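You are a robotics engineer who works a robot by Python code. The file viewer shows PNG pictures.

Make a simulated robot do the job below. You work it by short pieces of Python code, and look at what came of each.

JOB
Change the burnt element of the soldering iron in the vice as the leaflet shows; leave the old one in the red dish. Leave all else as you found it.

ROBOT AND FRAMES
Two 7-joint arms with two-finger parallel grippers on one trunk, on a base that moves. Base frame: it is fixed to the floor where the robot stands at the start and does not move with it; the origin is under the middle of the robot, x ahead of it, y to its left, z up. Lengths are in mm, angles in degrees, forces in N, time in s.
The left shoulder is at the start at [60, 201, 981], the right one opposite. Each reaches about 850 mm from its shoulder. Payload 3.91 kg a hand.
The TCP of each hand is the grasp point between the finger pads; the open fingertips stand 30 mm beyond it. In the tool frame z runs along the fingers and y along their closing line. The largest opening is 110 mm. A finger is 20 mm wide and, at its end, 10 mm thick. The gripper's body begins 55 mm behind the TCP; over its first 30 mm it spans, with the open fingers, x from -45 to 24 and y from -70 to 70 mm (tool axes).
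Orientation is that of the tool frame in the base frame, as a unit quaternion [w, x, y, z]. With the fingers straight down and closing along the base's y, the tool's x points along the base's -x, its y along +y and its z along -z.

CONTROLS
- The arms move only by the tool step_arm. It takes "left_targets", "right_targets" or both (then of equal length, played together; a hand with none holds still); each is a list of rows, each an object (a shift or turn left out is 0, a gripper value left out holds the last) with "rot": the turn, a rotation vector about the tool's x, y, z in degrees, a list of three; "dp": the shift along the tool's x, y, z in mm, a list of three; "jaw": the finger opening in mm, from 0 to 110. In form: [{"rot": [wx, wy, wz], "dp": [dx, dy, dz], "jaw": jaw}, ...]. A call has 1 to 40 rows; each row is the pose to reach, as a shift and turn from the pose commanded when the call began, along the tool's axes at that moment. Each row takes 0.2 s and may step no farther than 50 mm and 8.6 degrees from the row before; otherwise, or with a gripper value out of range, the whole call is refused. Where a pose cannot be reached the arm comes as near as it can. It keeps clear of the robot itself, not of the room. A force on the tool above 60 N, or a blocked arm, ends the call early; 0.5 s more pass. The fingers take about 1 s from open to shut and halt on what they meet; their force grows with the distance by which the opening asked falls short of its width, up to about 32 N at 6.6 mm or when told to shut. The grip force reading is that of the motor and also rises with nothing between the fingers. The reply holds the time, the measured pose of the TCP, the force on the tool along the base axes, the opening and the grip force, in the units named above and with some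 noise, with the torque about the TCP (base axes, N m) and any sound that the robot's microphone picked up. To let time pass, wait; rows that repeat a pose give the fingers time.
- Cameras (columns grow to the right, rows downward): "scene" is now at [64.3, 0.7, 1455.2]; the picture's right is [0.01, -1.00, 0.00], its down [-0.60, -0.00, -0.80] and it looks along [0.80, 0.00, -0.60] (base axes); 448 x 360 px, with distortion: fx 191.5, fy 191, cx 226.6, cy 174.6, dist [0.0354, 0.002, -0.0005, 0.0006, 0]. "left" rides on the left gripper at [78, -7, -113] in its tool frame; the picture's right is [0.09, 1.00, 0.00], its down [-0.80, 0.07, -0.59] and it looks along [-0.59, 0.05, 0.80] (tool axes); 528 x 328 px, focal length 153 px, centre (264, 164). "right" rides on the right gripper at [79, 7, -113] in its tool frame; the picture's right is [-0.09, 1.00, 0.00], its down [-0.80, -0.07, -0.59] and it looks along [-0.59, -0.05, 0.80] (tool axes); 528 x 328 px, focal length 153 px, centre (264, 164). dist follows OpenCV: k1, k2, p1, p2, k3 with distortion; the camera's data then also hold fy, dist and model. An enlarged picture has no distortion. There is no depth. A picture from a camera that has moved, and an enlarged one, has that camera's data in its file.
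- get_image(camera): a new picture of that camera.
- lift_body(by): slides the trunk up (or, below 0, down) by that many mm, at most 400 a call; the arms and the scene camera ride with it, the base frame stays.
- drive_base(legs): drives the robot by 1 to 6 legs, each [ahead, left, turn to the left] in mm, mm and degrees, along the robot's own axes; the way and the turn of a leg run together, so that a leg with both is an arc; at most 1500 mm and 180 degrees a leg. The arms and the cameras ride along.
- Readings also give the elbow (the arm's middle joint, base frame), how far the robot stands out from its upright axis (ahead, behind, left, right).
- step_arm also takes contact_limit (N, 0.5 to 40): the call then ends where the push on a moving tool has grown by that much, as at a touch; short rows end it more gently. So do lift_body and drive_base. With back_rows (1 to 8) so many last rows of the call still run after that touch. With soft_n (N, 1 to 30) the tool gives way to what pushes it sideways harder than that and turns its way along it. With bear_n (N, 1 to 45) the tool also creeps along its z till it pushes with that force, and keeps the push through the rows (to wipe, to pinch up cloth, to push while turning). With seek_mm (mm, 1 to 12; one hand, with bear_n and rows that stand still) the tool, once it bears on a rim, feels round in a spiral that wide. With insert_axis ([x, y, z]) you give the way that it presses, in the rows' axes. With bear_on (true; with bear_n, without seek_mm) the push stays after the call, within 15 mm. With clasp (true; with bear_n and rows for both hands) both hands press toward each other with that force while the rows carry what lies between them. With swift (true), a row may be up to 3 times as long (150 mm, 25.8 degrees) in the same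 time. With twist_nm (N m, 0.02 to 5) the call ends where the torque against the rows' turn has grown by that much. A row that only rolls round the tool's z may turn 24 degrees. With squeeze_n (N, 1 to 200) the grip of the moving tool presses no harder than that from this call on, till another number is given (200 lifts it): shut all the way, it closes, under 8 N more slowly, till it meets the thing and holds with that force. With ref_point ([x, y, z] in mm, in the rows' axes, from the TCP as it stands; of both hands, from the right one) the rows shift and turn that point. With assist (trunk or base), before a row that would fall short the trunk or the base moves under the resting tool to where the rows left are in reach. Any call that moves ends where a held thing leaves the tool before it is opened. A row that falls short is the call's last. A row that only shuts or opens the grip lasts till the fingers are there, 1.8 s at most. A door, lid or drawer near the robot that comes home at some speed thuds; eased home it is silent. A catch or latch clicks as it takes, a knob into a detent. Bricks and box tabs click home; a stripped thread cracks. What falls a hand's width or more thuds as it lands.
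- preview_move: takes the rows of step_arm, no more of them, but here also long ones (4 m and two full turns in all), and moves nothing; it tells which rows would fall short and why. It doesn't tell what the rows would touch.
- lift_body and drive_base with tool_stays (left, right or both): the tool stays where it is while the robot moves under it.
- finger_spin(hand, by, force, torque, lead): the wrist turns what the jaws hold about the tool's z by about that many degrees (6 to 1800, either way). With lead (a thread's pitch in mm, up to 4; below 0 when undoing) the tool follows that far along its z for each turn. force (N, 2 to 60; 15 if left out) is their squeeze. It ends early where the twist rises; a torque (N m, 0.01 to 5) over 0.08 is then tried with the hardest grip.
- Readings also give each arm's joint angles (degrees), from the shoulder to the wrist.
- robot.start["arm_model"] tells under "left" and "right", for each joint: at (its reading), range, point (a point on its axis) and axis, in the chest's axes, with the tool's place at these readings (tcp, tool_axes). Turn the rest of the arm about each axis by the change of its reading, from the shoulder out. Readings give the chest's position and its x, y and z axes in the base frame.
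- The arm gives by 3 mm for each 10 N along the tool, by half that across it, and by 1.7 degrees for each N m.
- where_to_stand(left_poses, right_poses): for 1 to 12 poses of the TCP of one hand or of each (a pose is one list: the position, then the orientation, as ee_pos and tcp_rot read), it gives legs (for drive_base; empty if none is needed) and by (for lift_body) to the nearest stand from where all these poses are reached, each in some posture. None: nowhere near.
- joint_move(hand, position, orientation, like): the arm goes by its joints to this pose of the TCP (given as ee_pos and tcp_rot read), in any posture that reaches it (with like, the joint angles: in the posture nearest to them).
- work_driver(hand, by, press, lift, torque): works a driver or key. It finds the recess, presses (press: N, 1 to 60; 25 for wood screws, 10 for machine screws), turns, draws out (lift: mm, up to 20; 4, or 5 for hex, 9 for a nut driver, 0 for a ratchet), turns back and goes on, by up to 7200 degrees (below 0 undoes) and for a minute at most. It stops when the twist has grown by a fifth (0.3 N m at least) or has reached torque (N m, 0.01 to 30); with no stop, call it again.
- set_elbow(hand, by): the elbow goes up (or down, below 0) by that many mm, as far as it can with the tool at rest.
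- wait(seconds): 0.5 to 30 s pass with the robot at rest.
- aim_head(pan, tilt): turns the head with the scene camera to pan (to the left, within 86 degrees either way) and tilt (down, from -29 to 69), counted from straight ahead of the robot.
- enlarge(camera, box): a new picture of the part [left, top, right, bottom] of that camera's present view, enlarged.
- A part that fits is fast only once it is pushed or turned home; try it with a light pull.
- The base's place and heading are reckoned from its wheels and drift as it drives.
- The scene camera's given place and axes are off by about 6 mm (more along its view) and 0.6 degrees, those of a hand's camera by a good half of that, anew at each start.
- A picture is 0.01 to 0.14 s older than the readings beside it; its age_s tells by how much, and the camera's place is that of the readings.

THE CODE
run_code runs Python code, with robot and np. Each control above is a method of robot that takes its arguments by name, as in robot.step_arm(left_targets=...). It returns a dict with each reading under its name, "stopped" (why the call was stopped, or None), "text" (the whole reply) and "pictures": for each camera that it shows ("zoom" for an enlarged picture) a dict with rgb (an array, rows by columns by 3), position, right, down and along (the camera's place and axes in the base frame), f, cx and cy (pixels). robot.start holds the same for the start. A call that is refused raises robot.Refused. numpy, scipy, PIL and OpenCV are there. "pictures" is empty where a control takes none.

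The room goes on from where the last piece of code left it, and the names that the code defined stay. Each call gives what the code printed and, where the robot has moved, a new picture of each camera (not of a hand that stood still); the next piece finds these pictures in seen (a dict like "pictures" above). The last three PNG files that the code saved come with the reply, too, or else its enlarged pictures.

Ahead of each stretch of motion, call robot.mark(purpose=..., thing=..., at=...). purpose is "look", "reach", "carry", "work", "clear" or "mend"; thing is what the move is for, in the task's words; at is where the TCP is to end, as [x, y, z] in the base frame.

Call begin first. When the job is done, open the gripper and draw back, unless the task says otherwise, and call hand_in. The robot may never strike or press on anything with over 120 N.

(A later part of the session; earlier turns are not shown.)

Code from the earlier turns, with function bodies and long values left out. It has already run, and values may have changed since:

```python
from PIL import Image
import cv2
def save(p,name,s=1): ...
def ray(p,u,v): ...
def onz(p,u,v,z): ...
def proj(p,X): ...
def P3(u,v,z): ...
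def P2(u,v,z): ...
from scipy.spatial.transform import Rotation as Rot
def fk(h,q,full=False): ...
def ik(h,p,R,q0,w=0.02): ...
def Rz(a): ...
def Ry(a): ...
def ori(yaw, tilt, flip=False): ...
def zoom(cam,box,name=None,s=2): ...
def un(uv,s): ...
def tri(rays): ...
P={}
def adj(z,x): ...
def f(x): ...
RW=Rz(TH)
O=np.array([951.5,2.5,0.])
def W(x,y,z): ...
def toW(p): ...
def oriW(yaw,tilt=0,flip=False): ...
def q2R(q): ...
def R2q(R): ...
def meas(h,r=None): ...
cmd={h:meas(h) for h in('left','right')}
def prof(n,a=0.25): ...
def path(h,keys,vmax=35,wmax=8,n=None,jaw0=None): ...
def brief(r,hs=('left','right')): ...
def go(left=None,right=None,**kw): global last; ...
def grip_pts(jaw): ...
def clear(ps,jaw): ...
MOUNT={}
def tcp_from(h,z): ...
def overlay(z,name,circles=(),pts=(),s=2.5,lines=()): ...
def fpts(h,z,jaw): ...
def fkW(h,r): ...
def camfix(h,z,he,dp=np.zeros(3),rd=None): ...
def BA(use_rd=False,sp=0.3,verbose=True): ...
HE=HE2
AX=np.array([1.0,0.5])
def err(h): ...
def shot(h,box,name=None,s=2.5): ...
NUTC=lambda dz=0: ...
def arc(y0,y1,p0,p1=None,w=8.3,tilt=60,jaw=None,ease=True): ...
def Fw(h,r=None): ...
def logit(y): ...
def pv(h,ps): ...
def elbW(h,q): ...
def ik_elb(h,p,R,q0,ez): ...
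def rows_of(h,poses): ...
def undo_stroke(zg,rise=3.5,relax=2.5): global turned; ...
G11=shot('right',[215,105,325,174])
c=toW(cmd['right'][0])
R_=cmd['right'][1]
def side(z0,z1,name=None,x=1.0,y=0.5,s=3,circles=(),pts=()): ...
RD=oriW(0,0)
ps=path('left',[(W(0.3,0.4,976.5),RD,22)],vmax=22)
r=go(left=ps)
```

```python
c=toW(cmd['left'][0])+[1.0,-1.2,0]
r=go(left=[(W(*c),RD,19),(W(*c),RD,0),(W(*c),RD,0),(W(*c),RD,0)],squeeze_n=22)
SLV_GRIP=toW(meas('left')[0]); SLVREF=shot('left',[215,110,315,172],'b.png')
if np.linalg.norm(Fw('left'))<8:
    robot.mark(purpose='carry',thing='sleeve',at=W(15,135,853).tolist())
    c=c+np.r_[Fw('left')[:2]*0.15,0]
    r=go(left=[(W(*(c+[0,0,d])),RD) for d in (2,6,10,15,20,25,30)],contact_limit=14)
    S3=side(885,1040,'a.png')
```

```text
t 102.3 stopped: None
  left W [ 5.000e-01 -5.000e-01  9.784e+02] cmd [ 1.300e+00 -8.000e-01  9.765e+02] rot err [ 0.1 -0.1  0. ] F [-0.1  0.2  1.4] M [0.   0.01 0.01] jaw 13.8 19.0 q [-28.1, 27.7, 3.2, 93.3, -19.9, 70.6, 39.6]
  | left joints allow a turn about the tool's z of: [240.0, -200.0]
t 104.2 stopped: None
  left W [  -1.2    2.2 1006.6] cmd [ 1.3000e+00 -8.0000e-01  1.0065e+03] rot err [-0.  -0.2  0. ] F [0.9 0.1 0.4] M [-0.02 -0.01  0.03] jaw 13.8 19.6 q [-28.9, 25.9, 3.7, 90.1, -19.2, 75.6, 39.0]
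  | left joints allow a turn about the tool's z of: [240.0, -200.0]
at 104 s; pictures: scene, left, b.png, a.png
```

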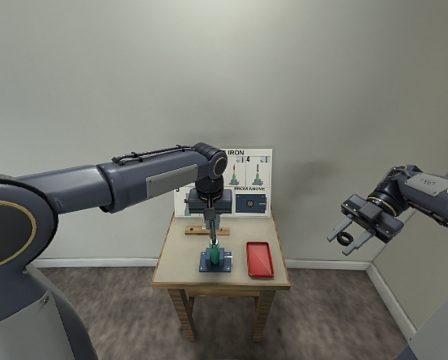

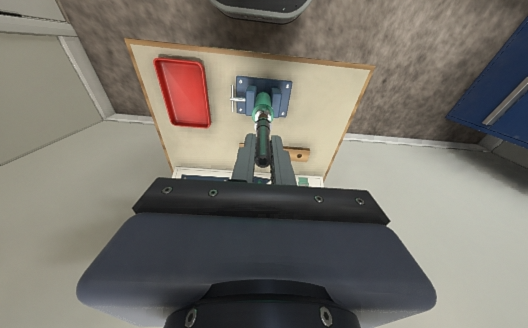

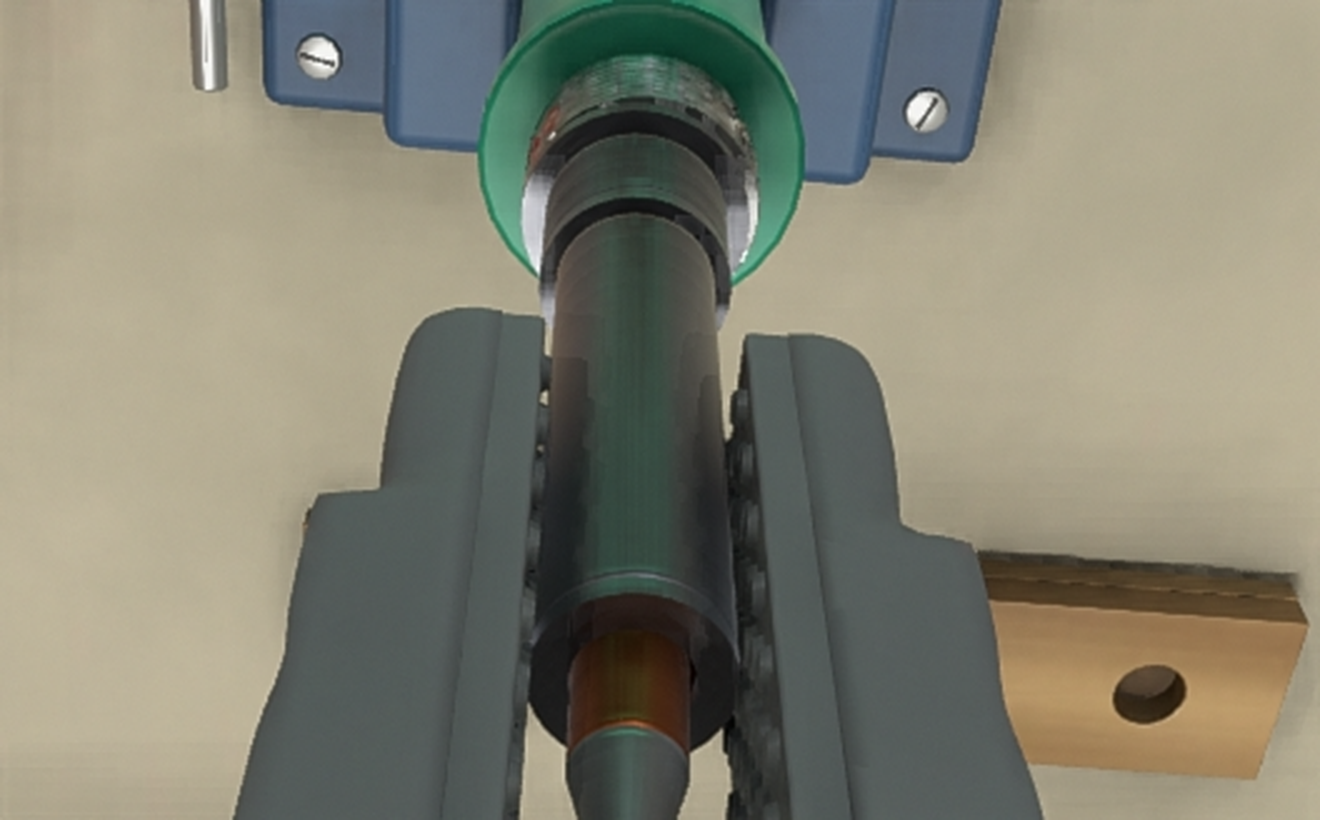

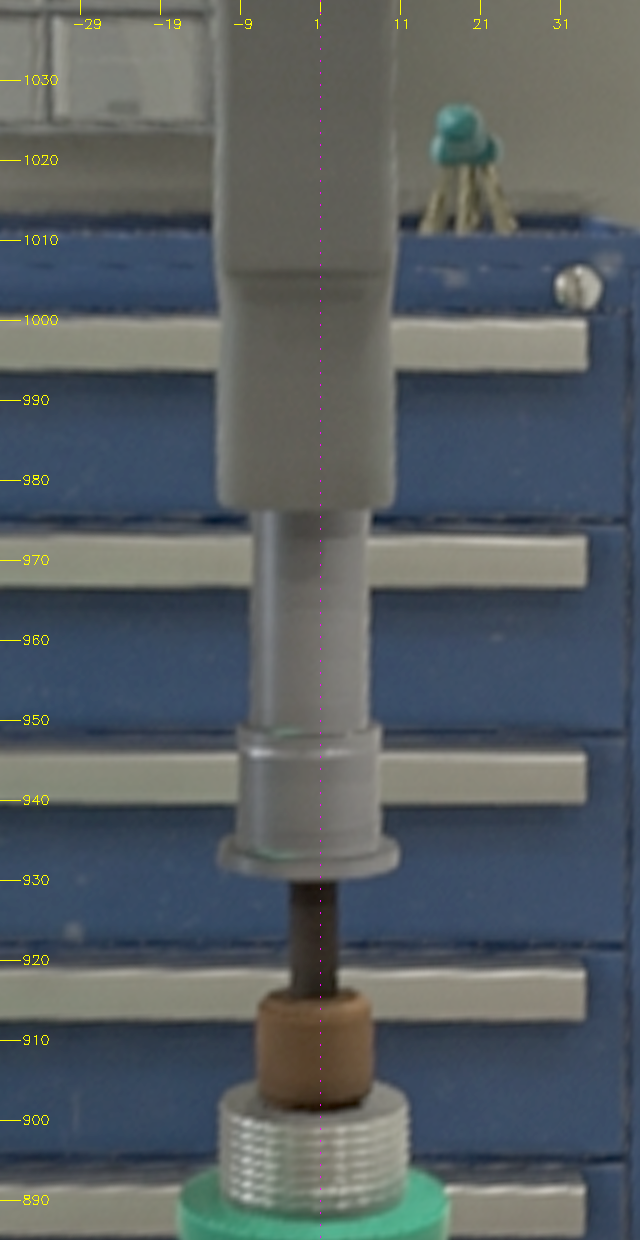

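```python
c=toW(cmd['left'][0])+[0.8,-1.3,0]
up=[(W(c[0],c[1],z_),RD) for z_ in (1011,1022,1038,1056,1074,1090)]
r=go(left=up)
S4=side(915,1070,'a.png')
L4=shot('left',[215,90,315,152],'b.png')
```

```text
t 105.7 stopped: None
  left W [   3.9   -2.2 1090.3] cmd [   2.1   -2.1 1090. ] rot err [ 0.1 -0.1  0. ] F [ 0.   0.9 -0.2] M [-0.   -0.03  0.02] jaw 13.8 19.3 q [-31.6, 25.1, 4.6, 76.4, -18.2, 90.4, 37.8]
  | left joints allow a turn about the tool's z of: [240.0, -190.0]
at 106 s; pictures: scene, left, a.png, b.png
```

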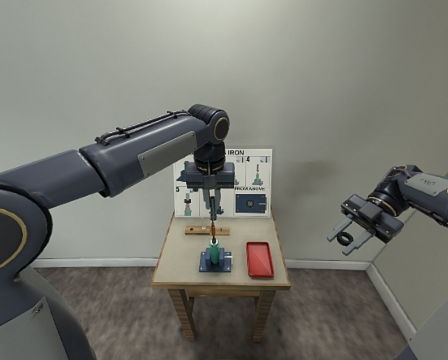

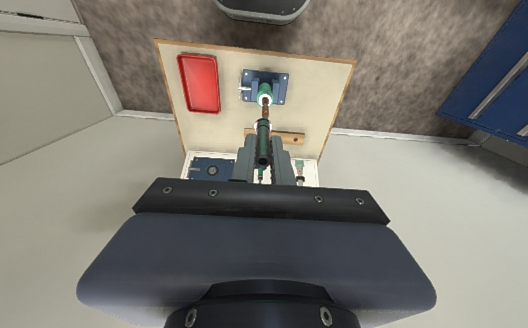

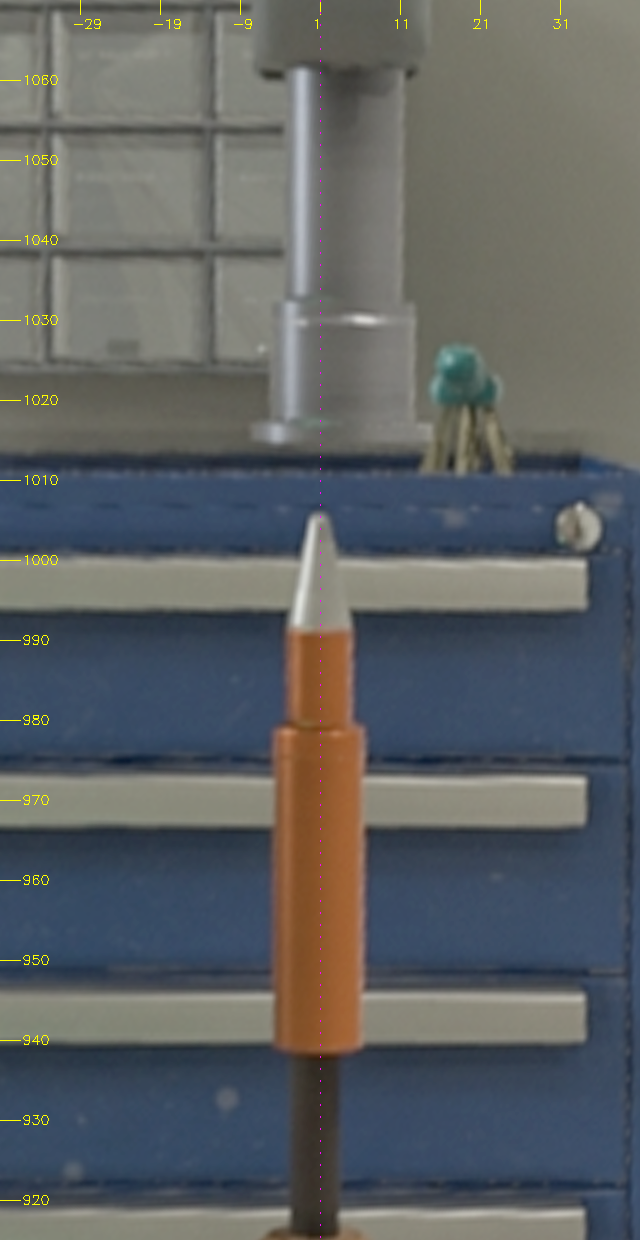

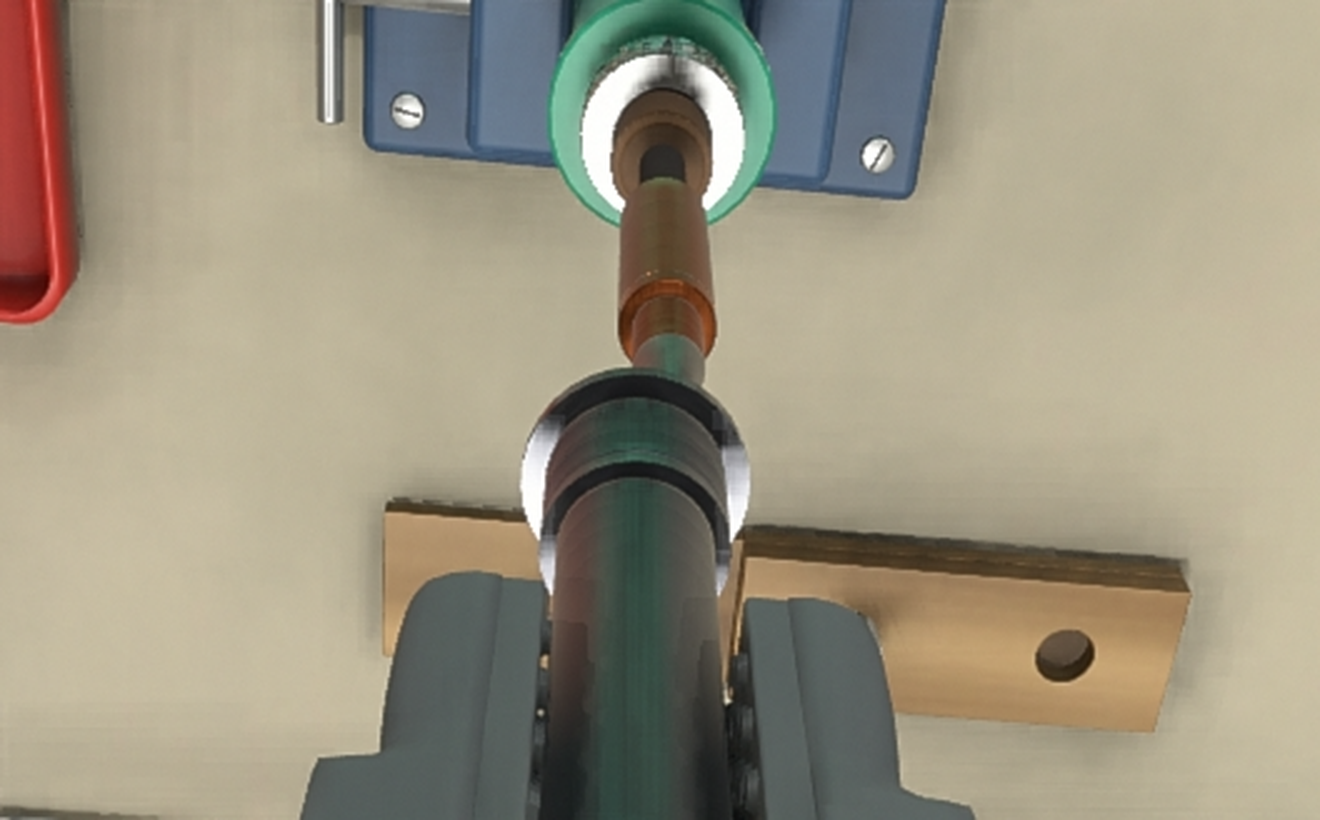

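```python
ps=path('left',[(W(8,70,1075),RD),(W(15,132,960),RD),(W(15,135,861),RD)],vmax=42)
print(len(ps),clear(ps,14))
r=go(left=ps)
c=toW(cmd['left'][0])
r=go(left=[(W(*(c-[0,0,d])),RD) for d in np.arange(1.5,15,1.5)],contact_limit=3)
L5=shot('left',[215,95,315,157],'b.png')
zs=zoom('scene',[150,215,235,283],'c.png',2.5)
```

```text
10 [57. 54. 62. 73. 77. 58. 55. 57. 42. 31.]
t 109.3 stopped: None
  left W [ 14.6 135.5 862.2] cmd [ 15. 135. 861.] rot err [0.  0.  0.2] F [-0.3 -0.2 -0.1] M [-0.01  0.    0.  ] jaw 13.8 19.9 q [-11.0, 29.0, -4.7, 105.7, -23.2, 50.2, 22.5]
  | left joints allow a turn about the tool's z of: [220.0, -220.0]
t 111.1 stopped: stopped in row 7 (left hand): the force on the tool changed by as much as was asked; the commanded pose now lies on the row's line, as far along as the tool got
  left W [ 14.9 134.4 855.8] cmd [ 14.9 134.4 855.8] rot err [0. 0. 0.] F [-1.  -0.8  0.4] M [ 0.02 -0.02  0.01] jaw 13.8 19.9 q [-10.9, 29.7, -4.9, 106.2, -23.4, 49.0, 22.7]
  | left joints allow a turn about the tool's z of: [220.0, -220.0] | stopped in row 7 (left hand): the force on the tool changed by as much as was asked; the commanded pose now lies on the row's line, as far along as the tool got
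at 111 s; pictures: scene, left, b.png, c.png
```

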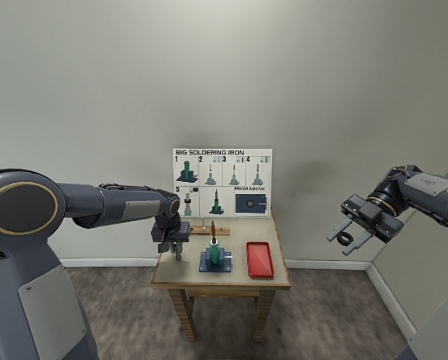

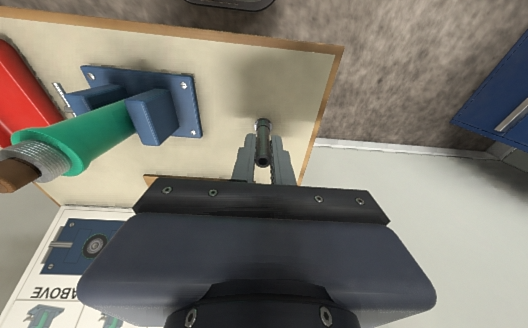

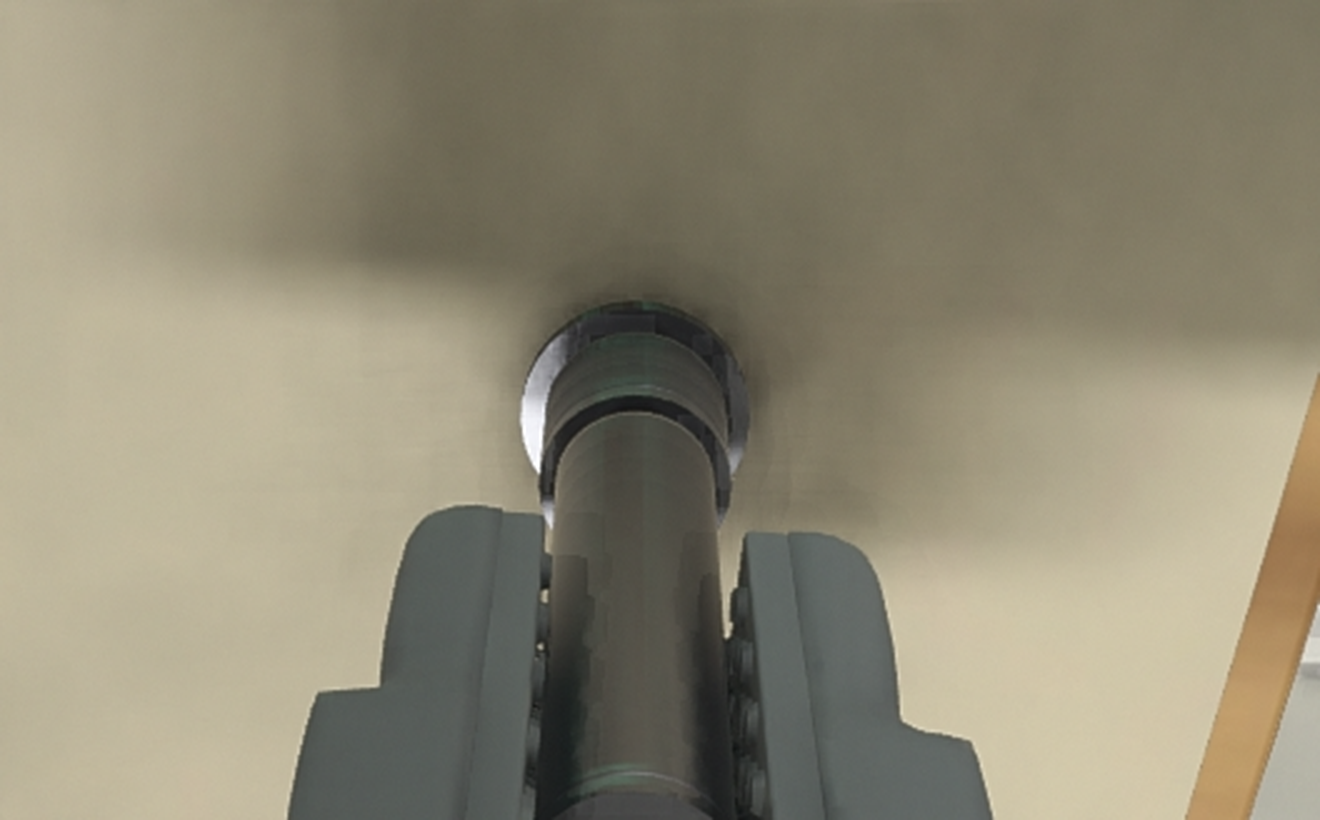

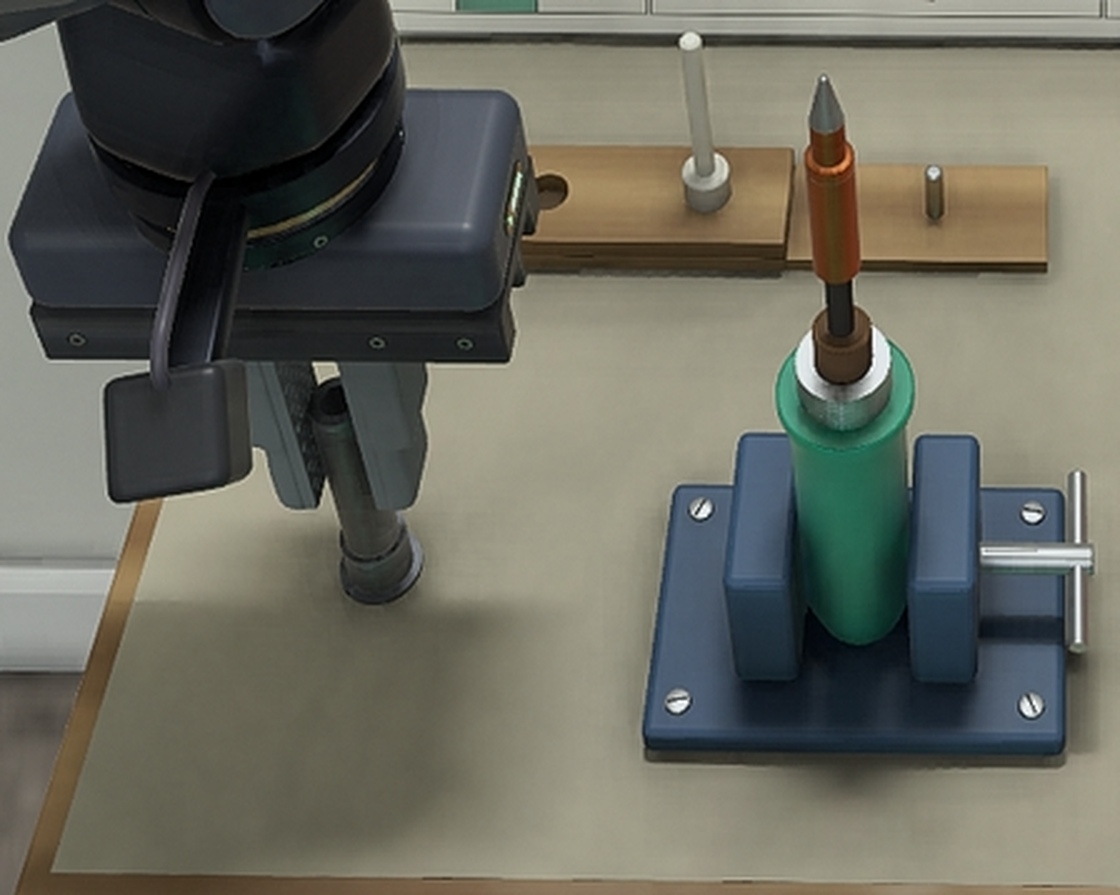

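```python
SLV_AT=toW(meas('left')[0]).copy()
robot.mark(purpose='clear',thing='sleeve',at=W(15,134,900).tolist())
c=toW(cmd['left'][0])
r=go(left=[(W(*c),RD,32),(W(*(c+[0,0,8])),RD,32),(W(*(c+[0,0,28])),RD,32),(W(*(c+[0,0,48])),RD,32)])
robot.mark(purpose='reach',thing='tip',at=W(0.7,0,986).tolist())
ps=path('left',[(W(12,110,1010),RD,30),(W(3,30,1052),RD,28),(W(0.7,0,1035),RD,28),(W(0.7,0,985),RD,22)],vmax=36)
print(len(ps),clear(ps,28))
r=go(left=ps)
S5=side(900,1020,'a.png')
L6=shot('left',[215,110,315,172],'b.png')
zs=zoom('scene',[150,215,235,283],'c.png',2.5)
```

```text
t 112.5 stopped: None
  left W [ 15.7 135.  904. ] cmd [ 14.9 134.4 903.8] rot err [0.  0.1 0.2] F [-0.3  0.2  0. ] M [-0.03  0.    0.  ] jaw 31.8 0.1 q [-12.5, 24.7, -3.8, 103.2, -21.7, 57.3, 21.6]
  | left joints allow a turn about the tool's z of: [210.0, -220.0]
11 [56. 54. 53. 63. 63. 40. 19.  9.  5.  4.  3.]
t 115.0 stopped: None
  left W [ -1.6   1.3 985.1] cmd [7.00e-01 0.00e+00 9.85e+02] rot err [0.1 0.3 0. ] F [ 0.5  0.  -0.6] M [-0.06  0.01  0.04] jaw 21.9 0.0 q [-28.6, 27.2, 2.6, 92.6, -19.1, 72.1, 39.0]
  | left joints allow a turn about the tool's z of: [240.0, -200.0]
at 115 s; pictures: scene, left, a.png, b.png, c.png
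```

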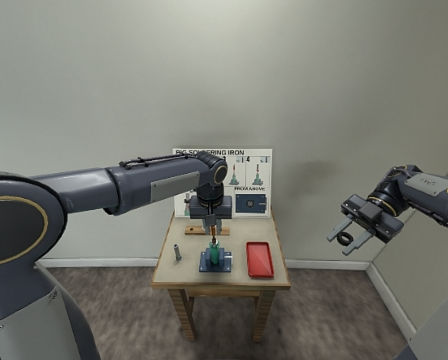

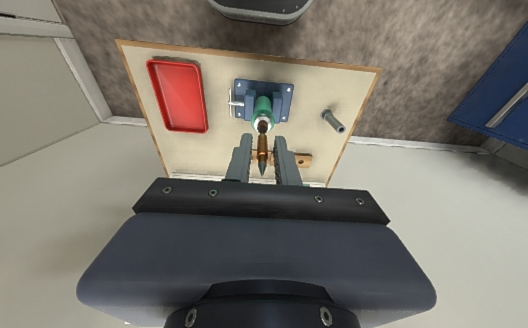

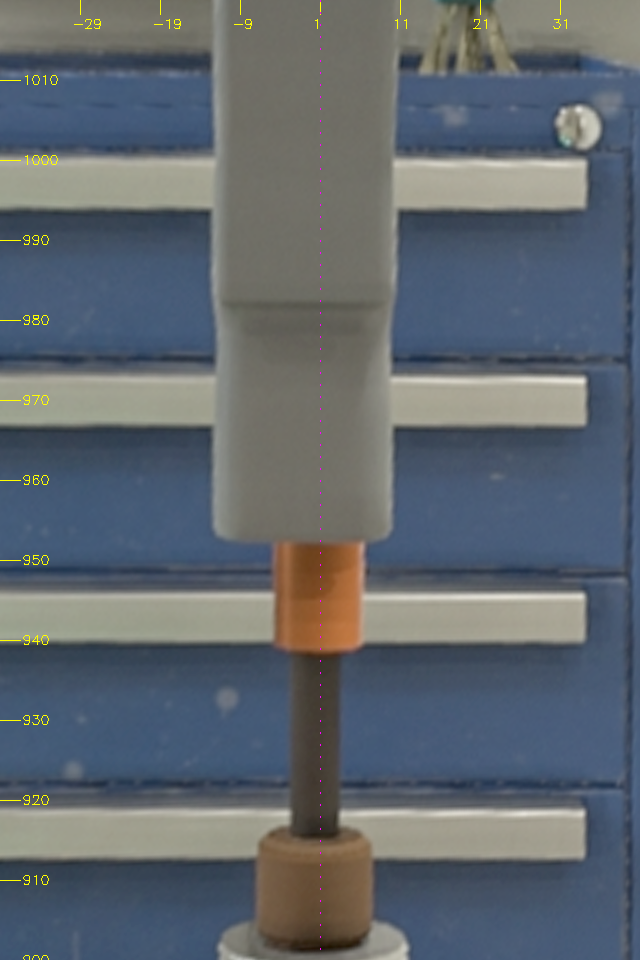

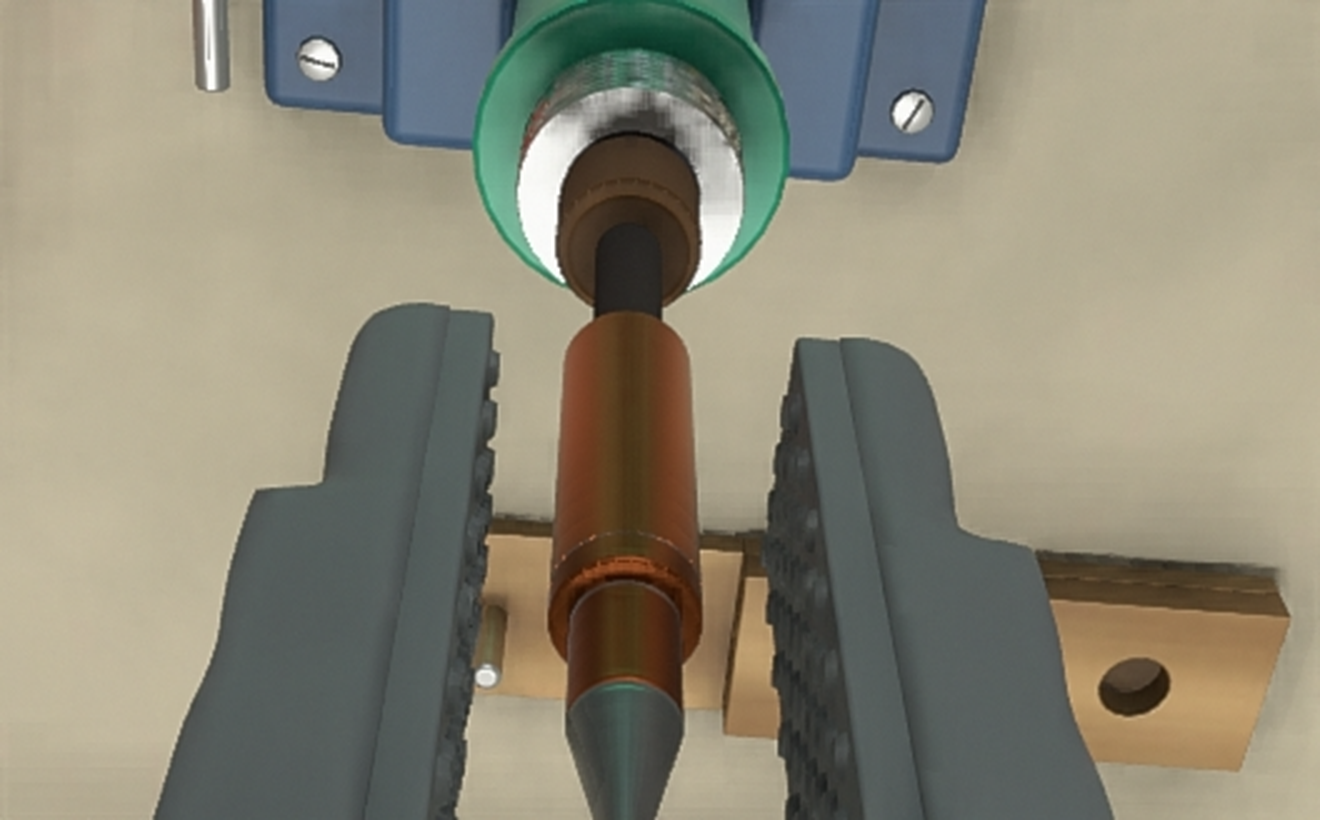

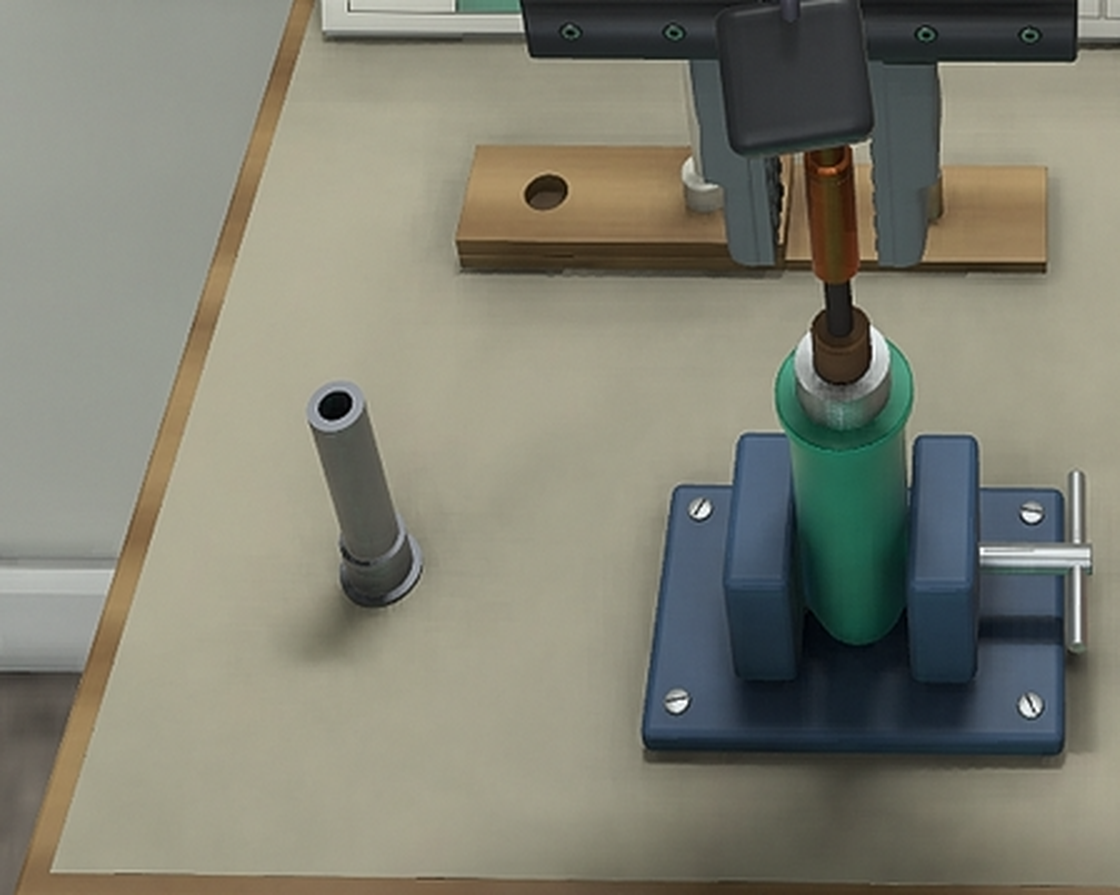

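```python
c=toW(cmd['left'][0])+[1.6,0,0]
r=go(left=[(W(*c),RD,16),(W(*c),RD,0),(W(*c),RD,0),(W(*c),RD,0)],squeeze_n=22)
TIP_GRIP=toW(meas('left')[0]); TIPREF=shot('left',[215,110,315,172],'b.png'); S6=side(900,1020)
if np.linalg.norm(Fw('left'))<10:
    robot.mark(purpose='carry',thing='tip',at=W(132,-15,832).tolist())
    c=c+np.r_[Fw('left')[:2]*0.15,0]
    r=go(left=[(W(*(c+[0,0,d])),RD) for d in (2,6,10,15,20,25,30,35,40,45,50)],contact_limit=14)
    S7=side(900,1020); Image.fromarray(np.hstack([S6['im'],S7['im']])).save('a.png')
    L7=shot('left',[215,100,315,162],'c.png')
```

```text
t 116.3 stopped: None
  left W [8.000e-01 1.000e+00 9.853e+02] cmd [  2.3   0.  985. ] rot err [ 0.1 -0.  -0.1] F [-0.2  0.5 -0.3] M [0.02 0.01 0.02] jaw 10.0 21.3 q [-28.7, 27.4, 2.6, 92.1, -19.3, 72.2, 38.8]
  | left joints allow a turn about the tool's z of: [240.0, -200.0]
t 119.5 stopped: None
  left W [2.0000e-01 3.0000e-01 1.0347e+03] cmd [2.300e+00 1.000e-01 1.035e+03] rot err [ 0.1 -0.  -0.1] F [ 0.6 -0.6 -0.3] M [0.05 0.   0.03] jaw 10.0 21.0 q [-30.1, 25.5, 3.3, 85.7, -18.4, 80.7, 37.9]
  | left joints allow a turn about the tool's z of: [240.0, -200.0]
at 120 s; pictures: scene, left, b.png, a.png, c.png
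```

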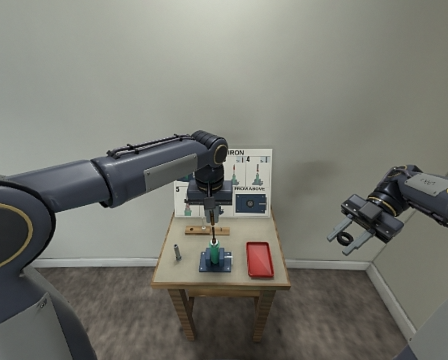

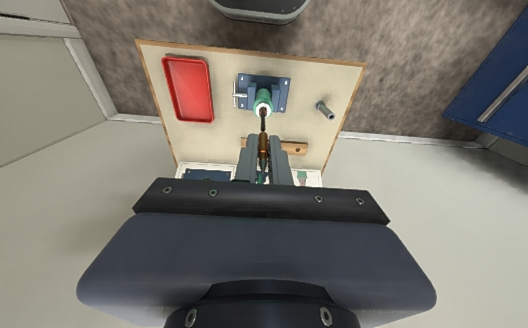

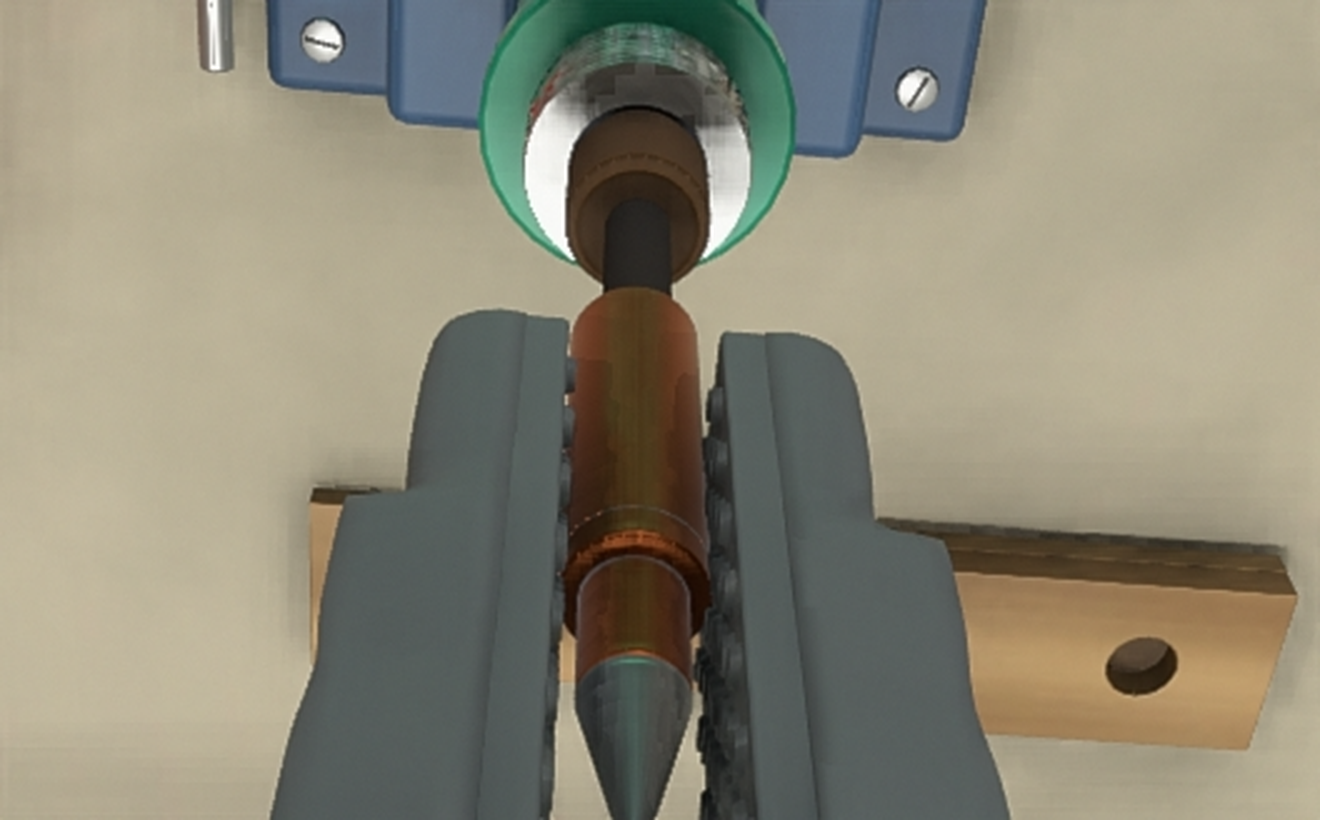

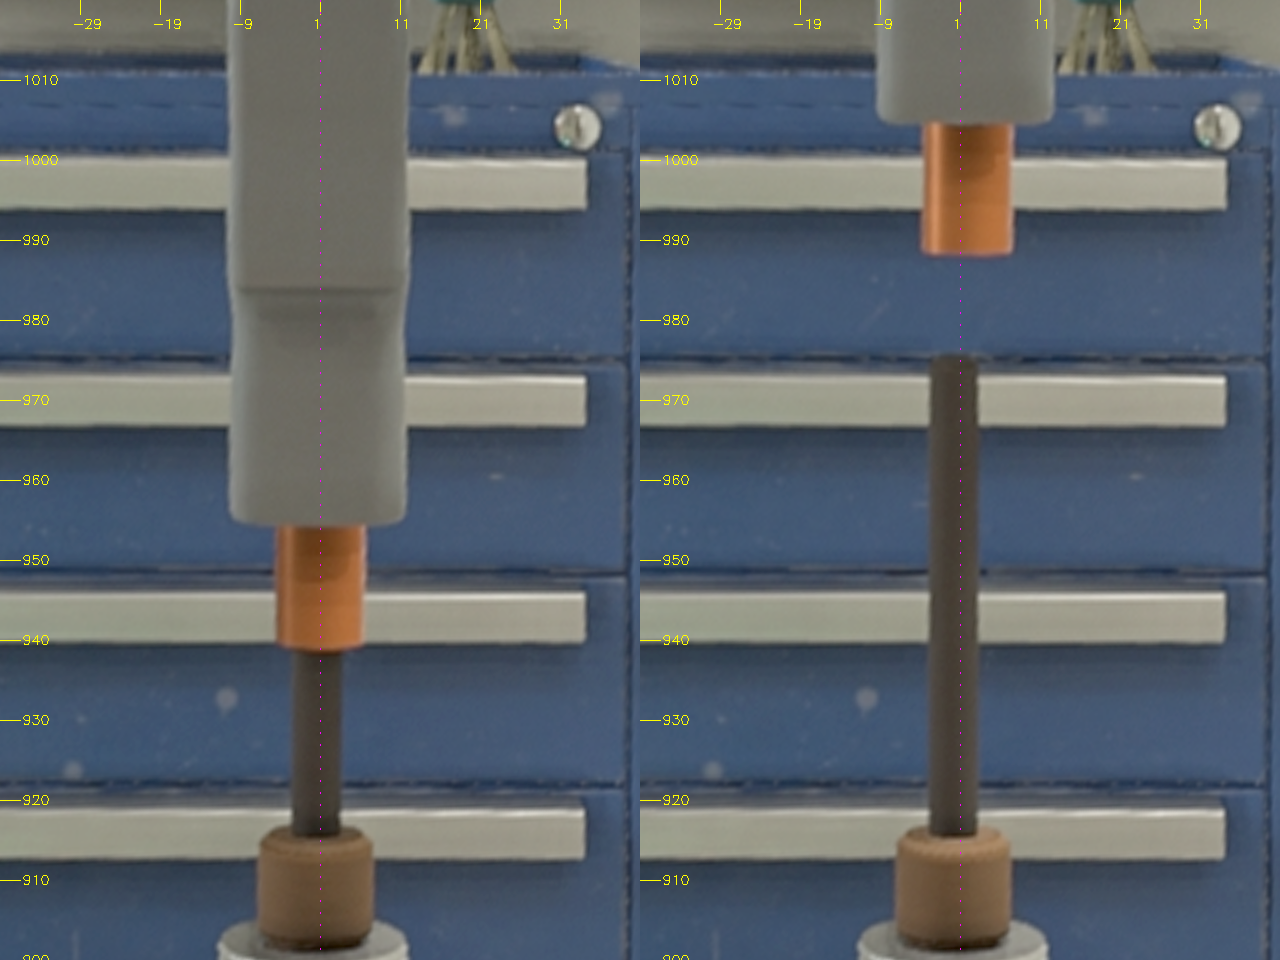

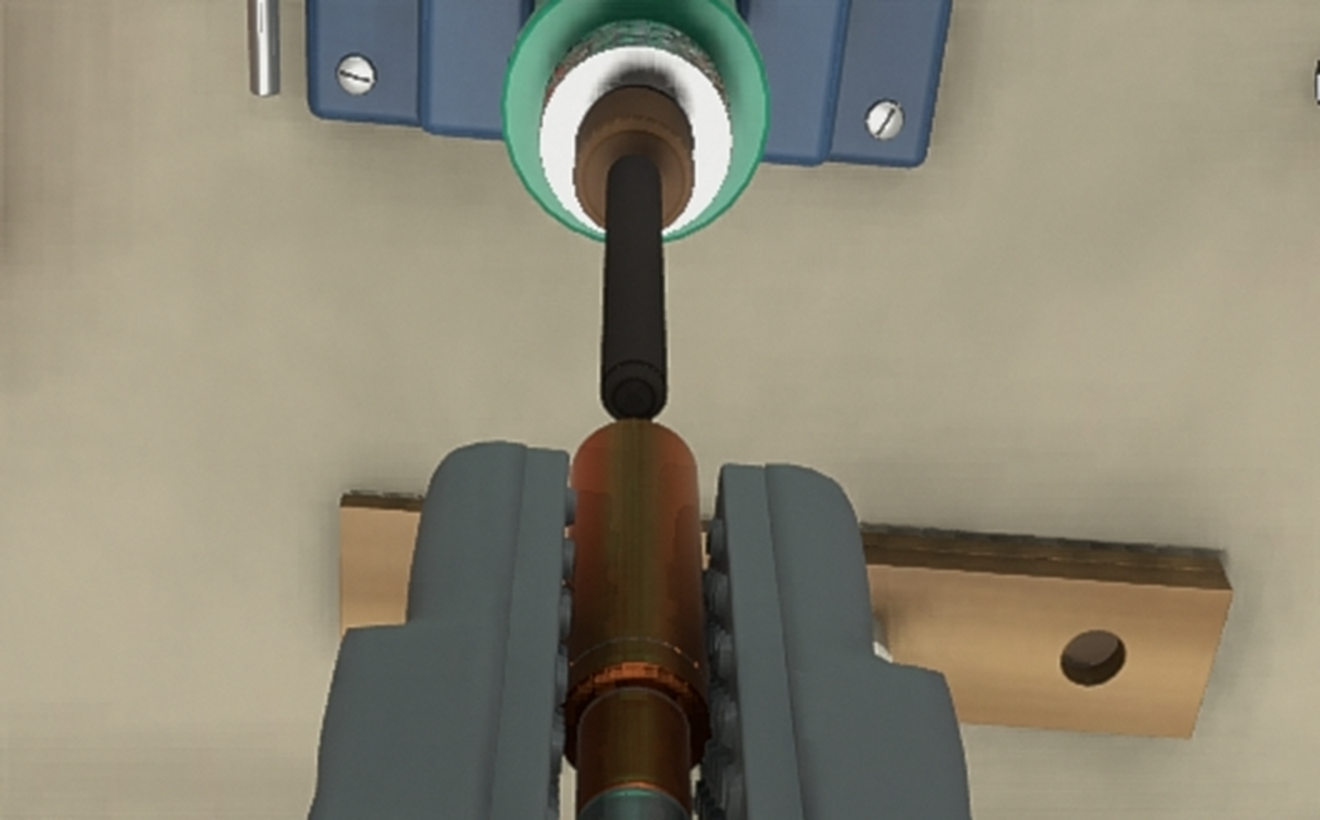

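```python
ps=path('left',[(W(75,-8,1035),RD),(W(130,-15,960),RD),(W(132.5,-15,858),RD)],vmax=40)
print(len(ps),clear(ps,10),pv('left',ps))
r=go(left=ps)
S8=side(775,850,'a.png',x=132.3,y=-15)
L8=shot('left',[220,105,308,160],'b.png')
zs=zoom('scene',[185,195,260,255],'c.png',2.5)
```

```text
10 [ 2. 21. 52. 78. 85. 55. 32. 28. 29. 28.] every row is in reach
t 122.5 stopped: None
  left W [130.8 -15.3 856.9] cmd [132.5 -15.  858. ] rot err [ 0.1 -0.  -0.1] F [ 0.1 -0.  -0.1] M [0.04 0.03 0.  ] jaw 10.0 21.1 q [-21.0, 54.3, -0.3, 70.0, -20.6, 64.5, 30.9]
  | left joints allow a turn about the tool's z of: [220.0, -180.0]
at 123 s; pictures: scene, left, a.png, b.png, c.png
```

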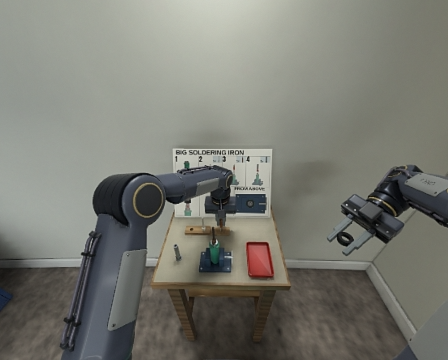

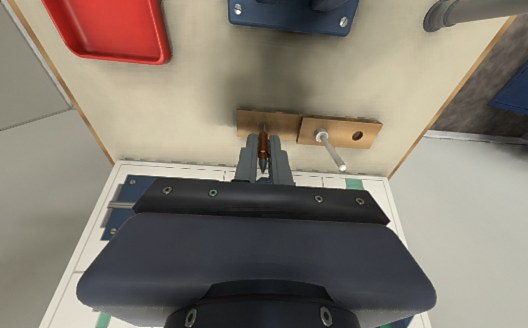

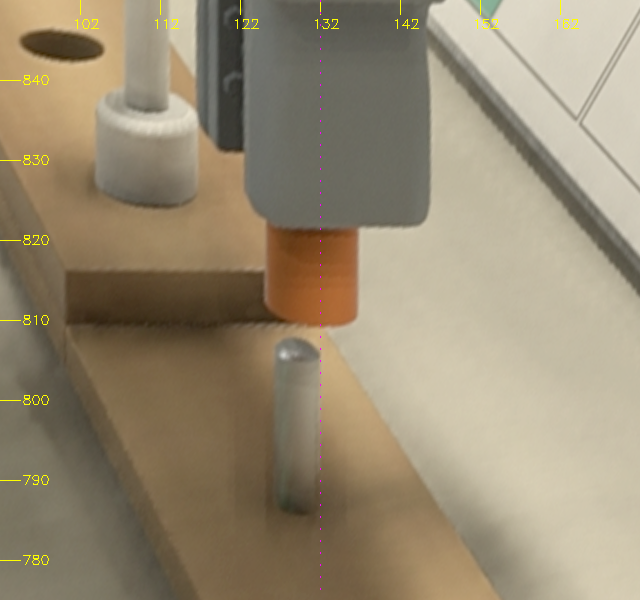

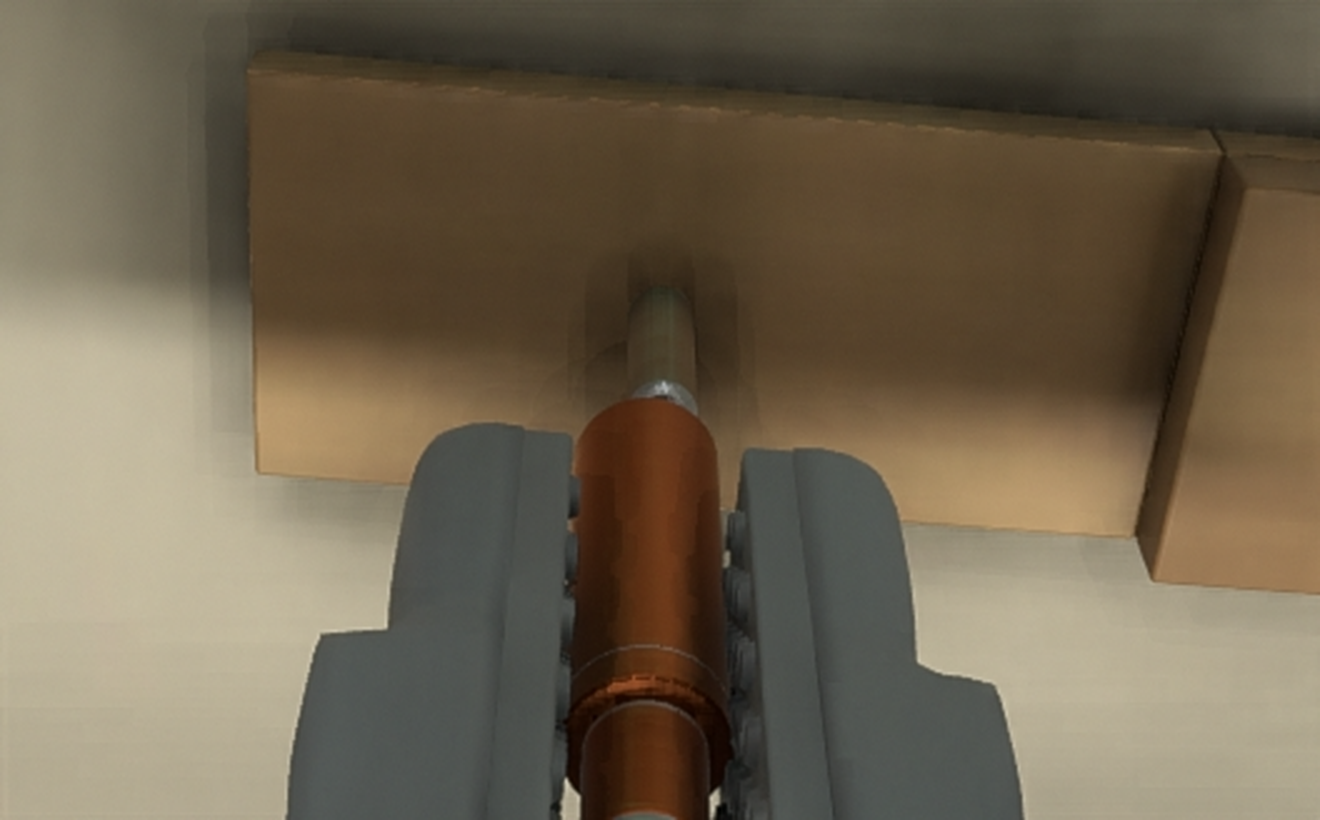

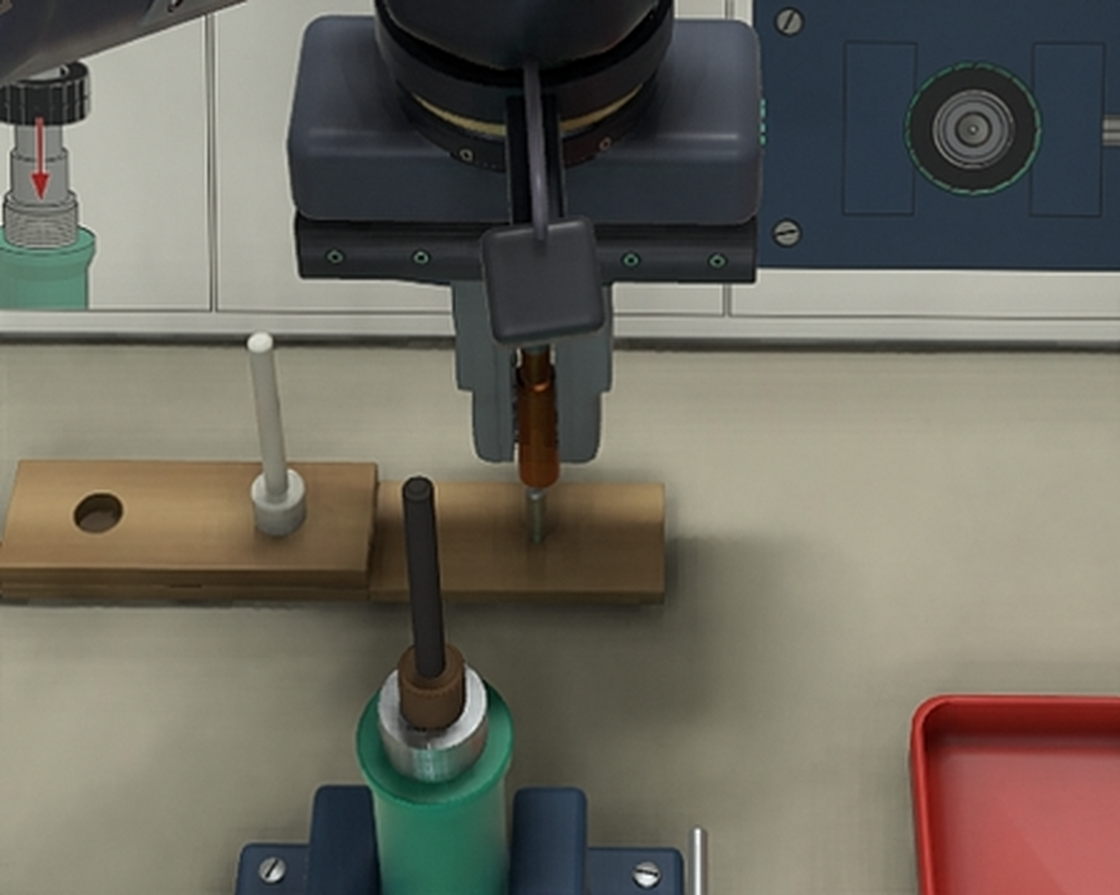

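```python
c=toW(cmd['left'][0])+[-1.3,1.25,0]
r=go(left=[(W(*(c-[0,0,d])),RD) for d in (1.5,4,7,11,15,19,22,24,25.5,27,28.5,30)],contact_limit=4)
S9=side(775,850,'a.png',x=132.3,y=-15)
L9=shot('left',[220,105,308,160],'b.png')
```

```text
t 124.1 stopped: stopped in row 5 (left hand): the force on the tool changed by as much as was asked; the commanded pose now lies on the row's line, as far along as the tool got
  left W [130.6 -14.2 851. ] cmd [130.6 -14.2 851. ] rot err [0. 0. 0.] F [ 0.3 -0.   0.9] M [-0.01  0.02  0.03] jaw 10.0 21.1 q [-20.7, 54.6, -0.5, 70.6, -20.7, 63.4, 30.8]
  | left joints allow a turn about the tool's z of: [220.0, -180.0] | stopped in row 5 (left hand): the force on the tool changed by as much as was asked; the commanded pose now lies on the row's line, as far along as the tool got
at 124 s; pictures: scene, left, a.png, b.png
```

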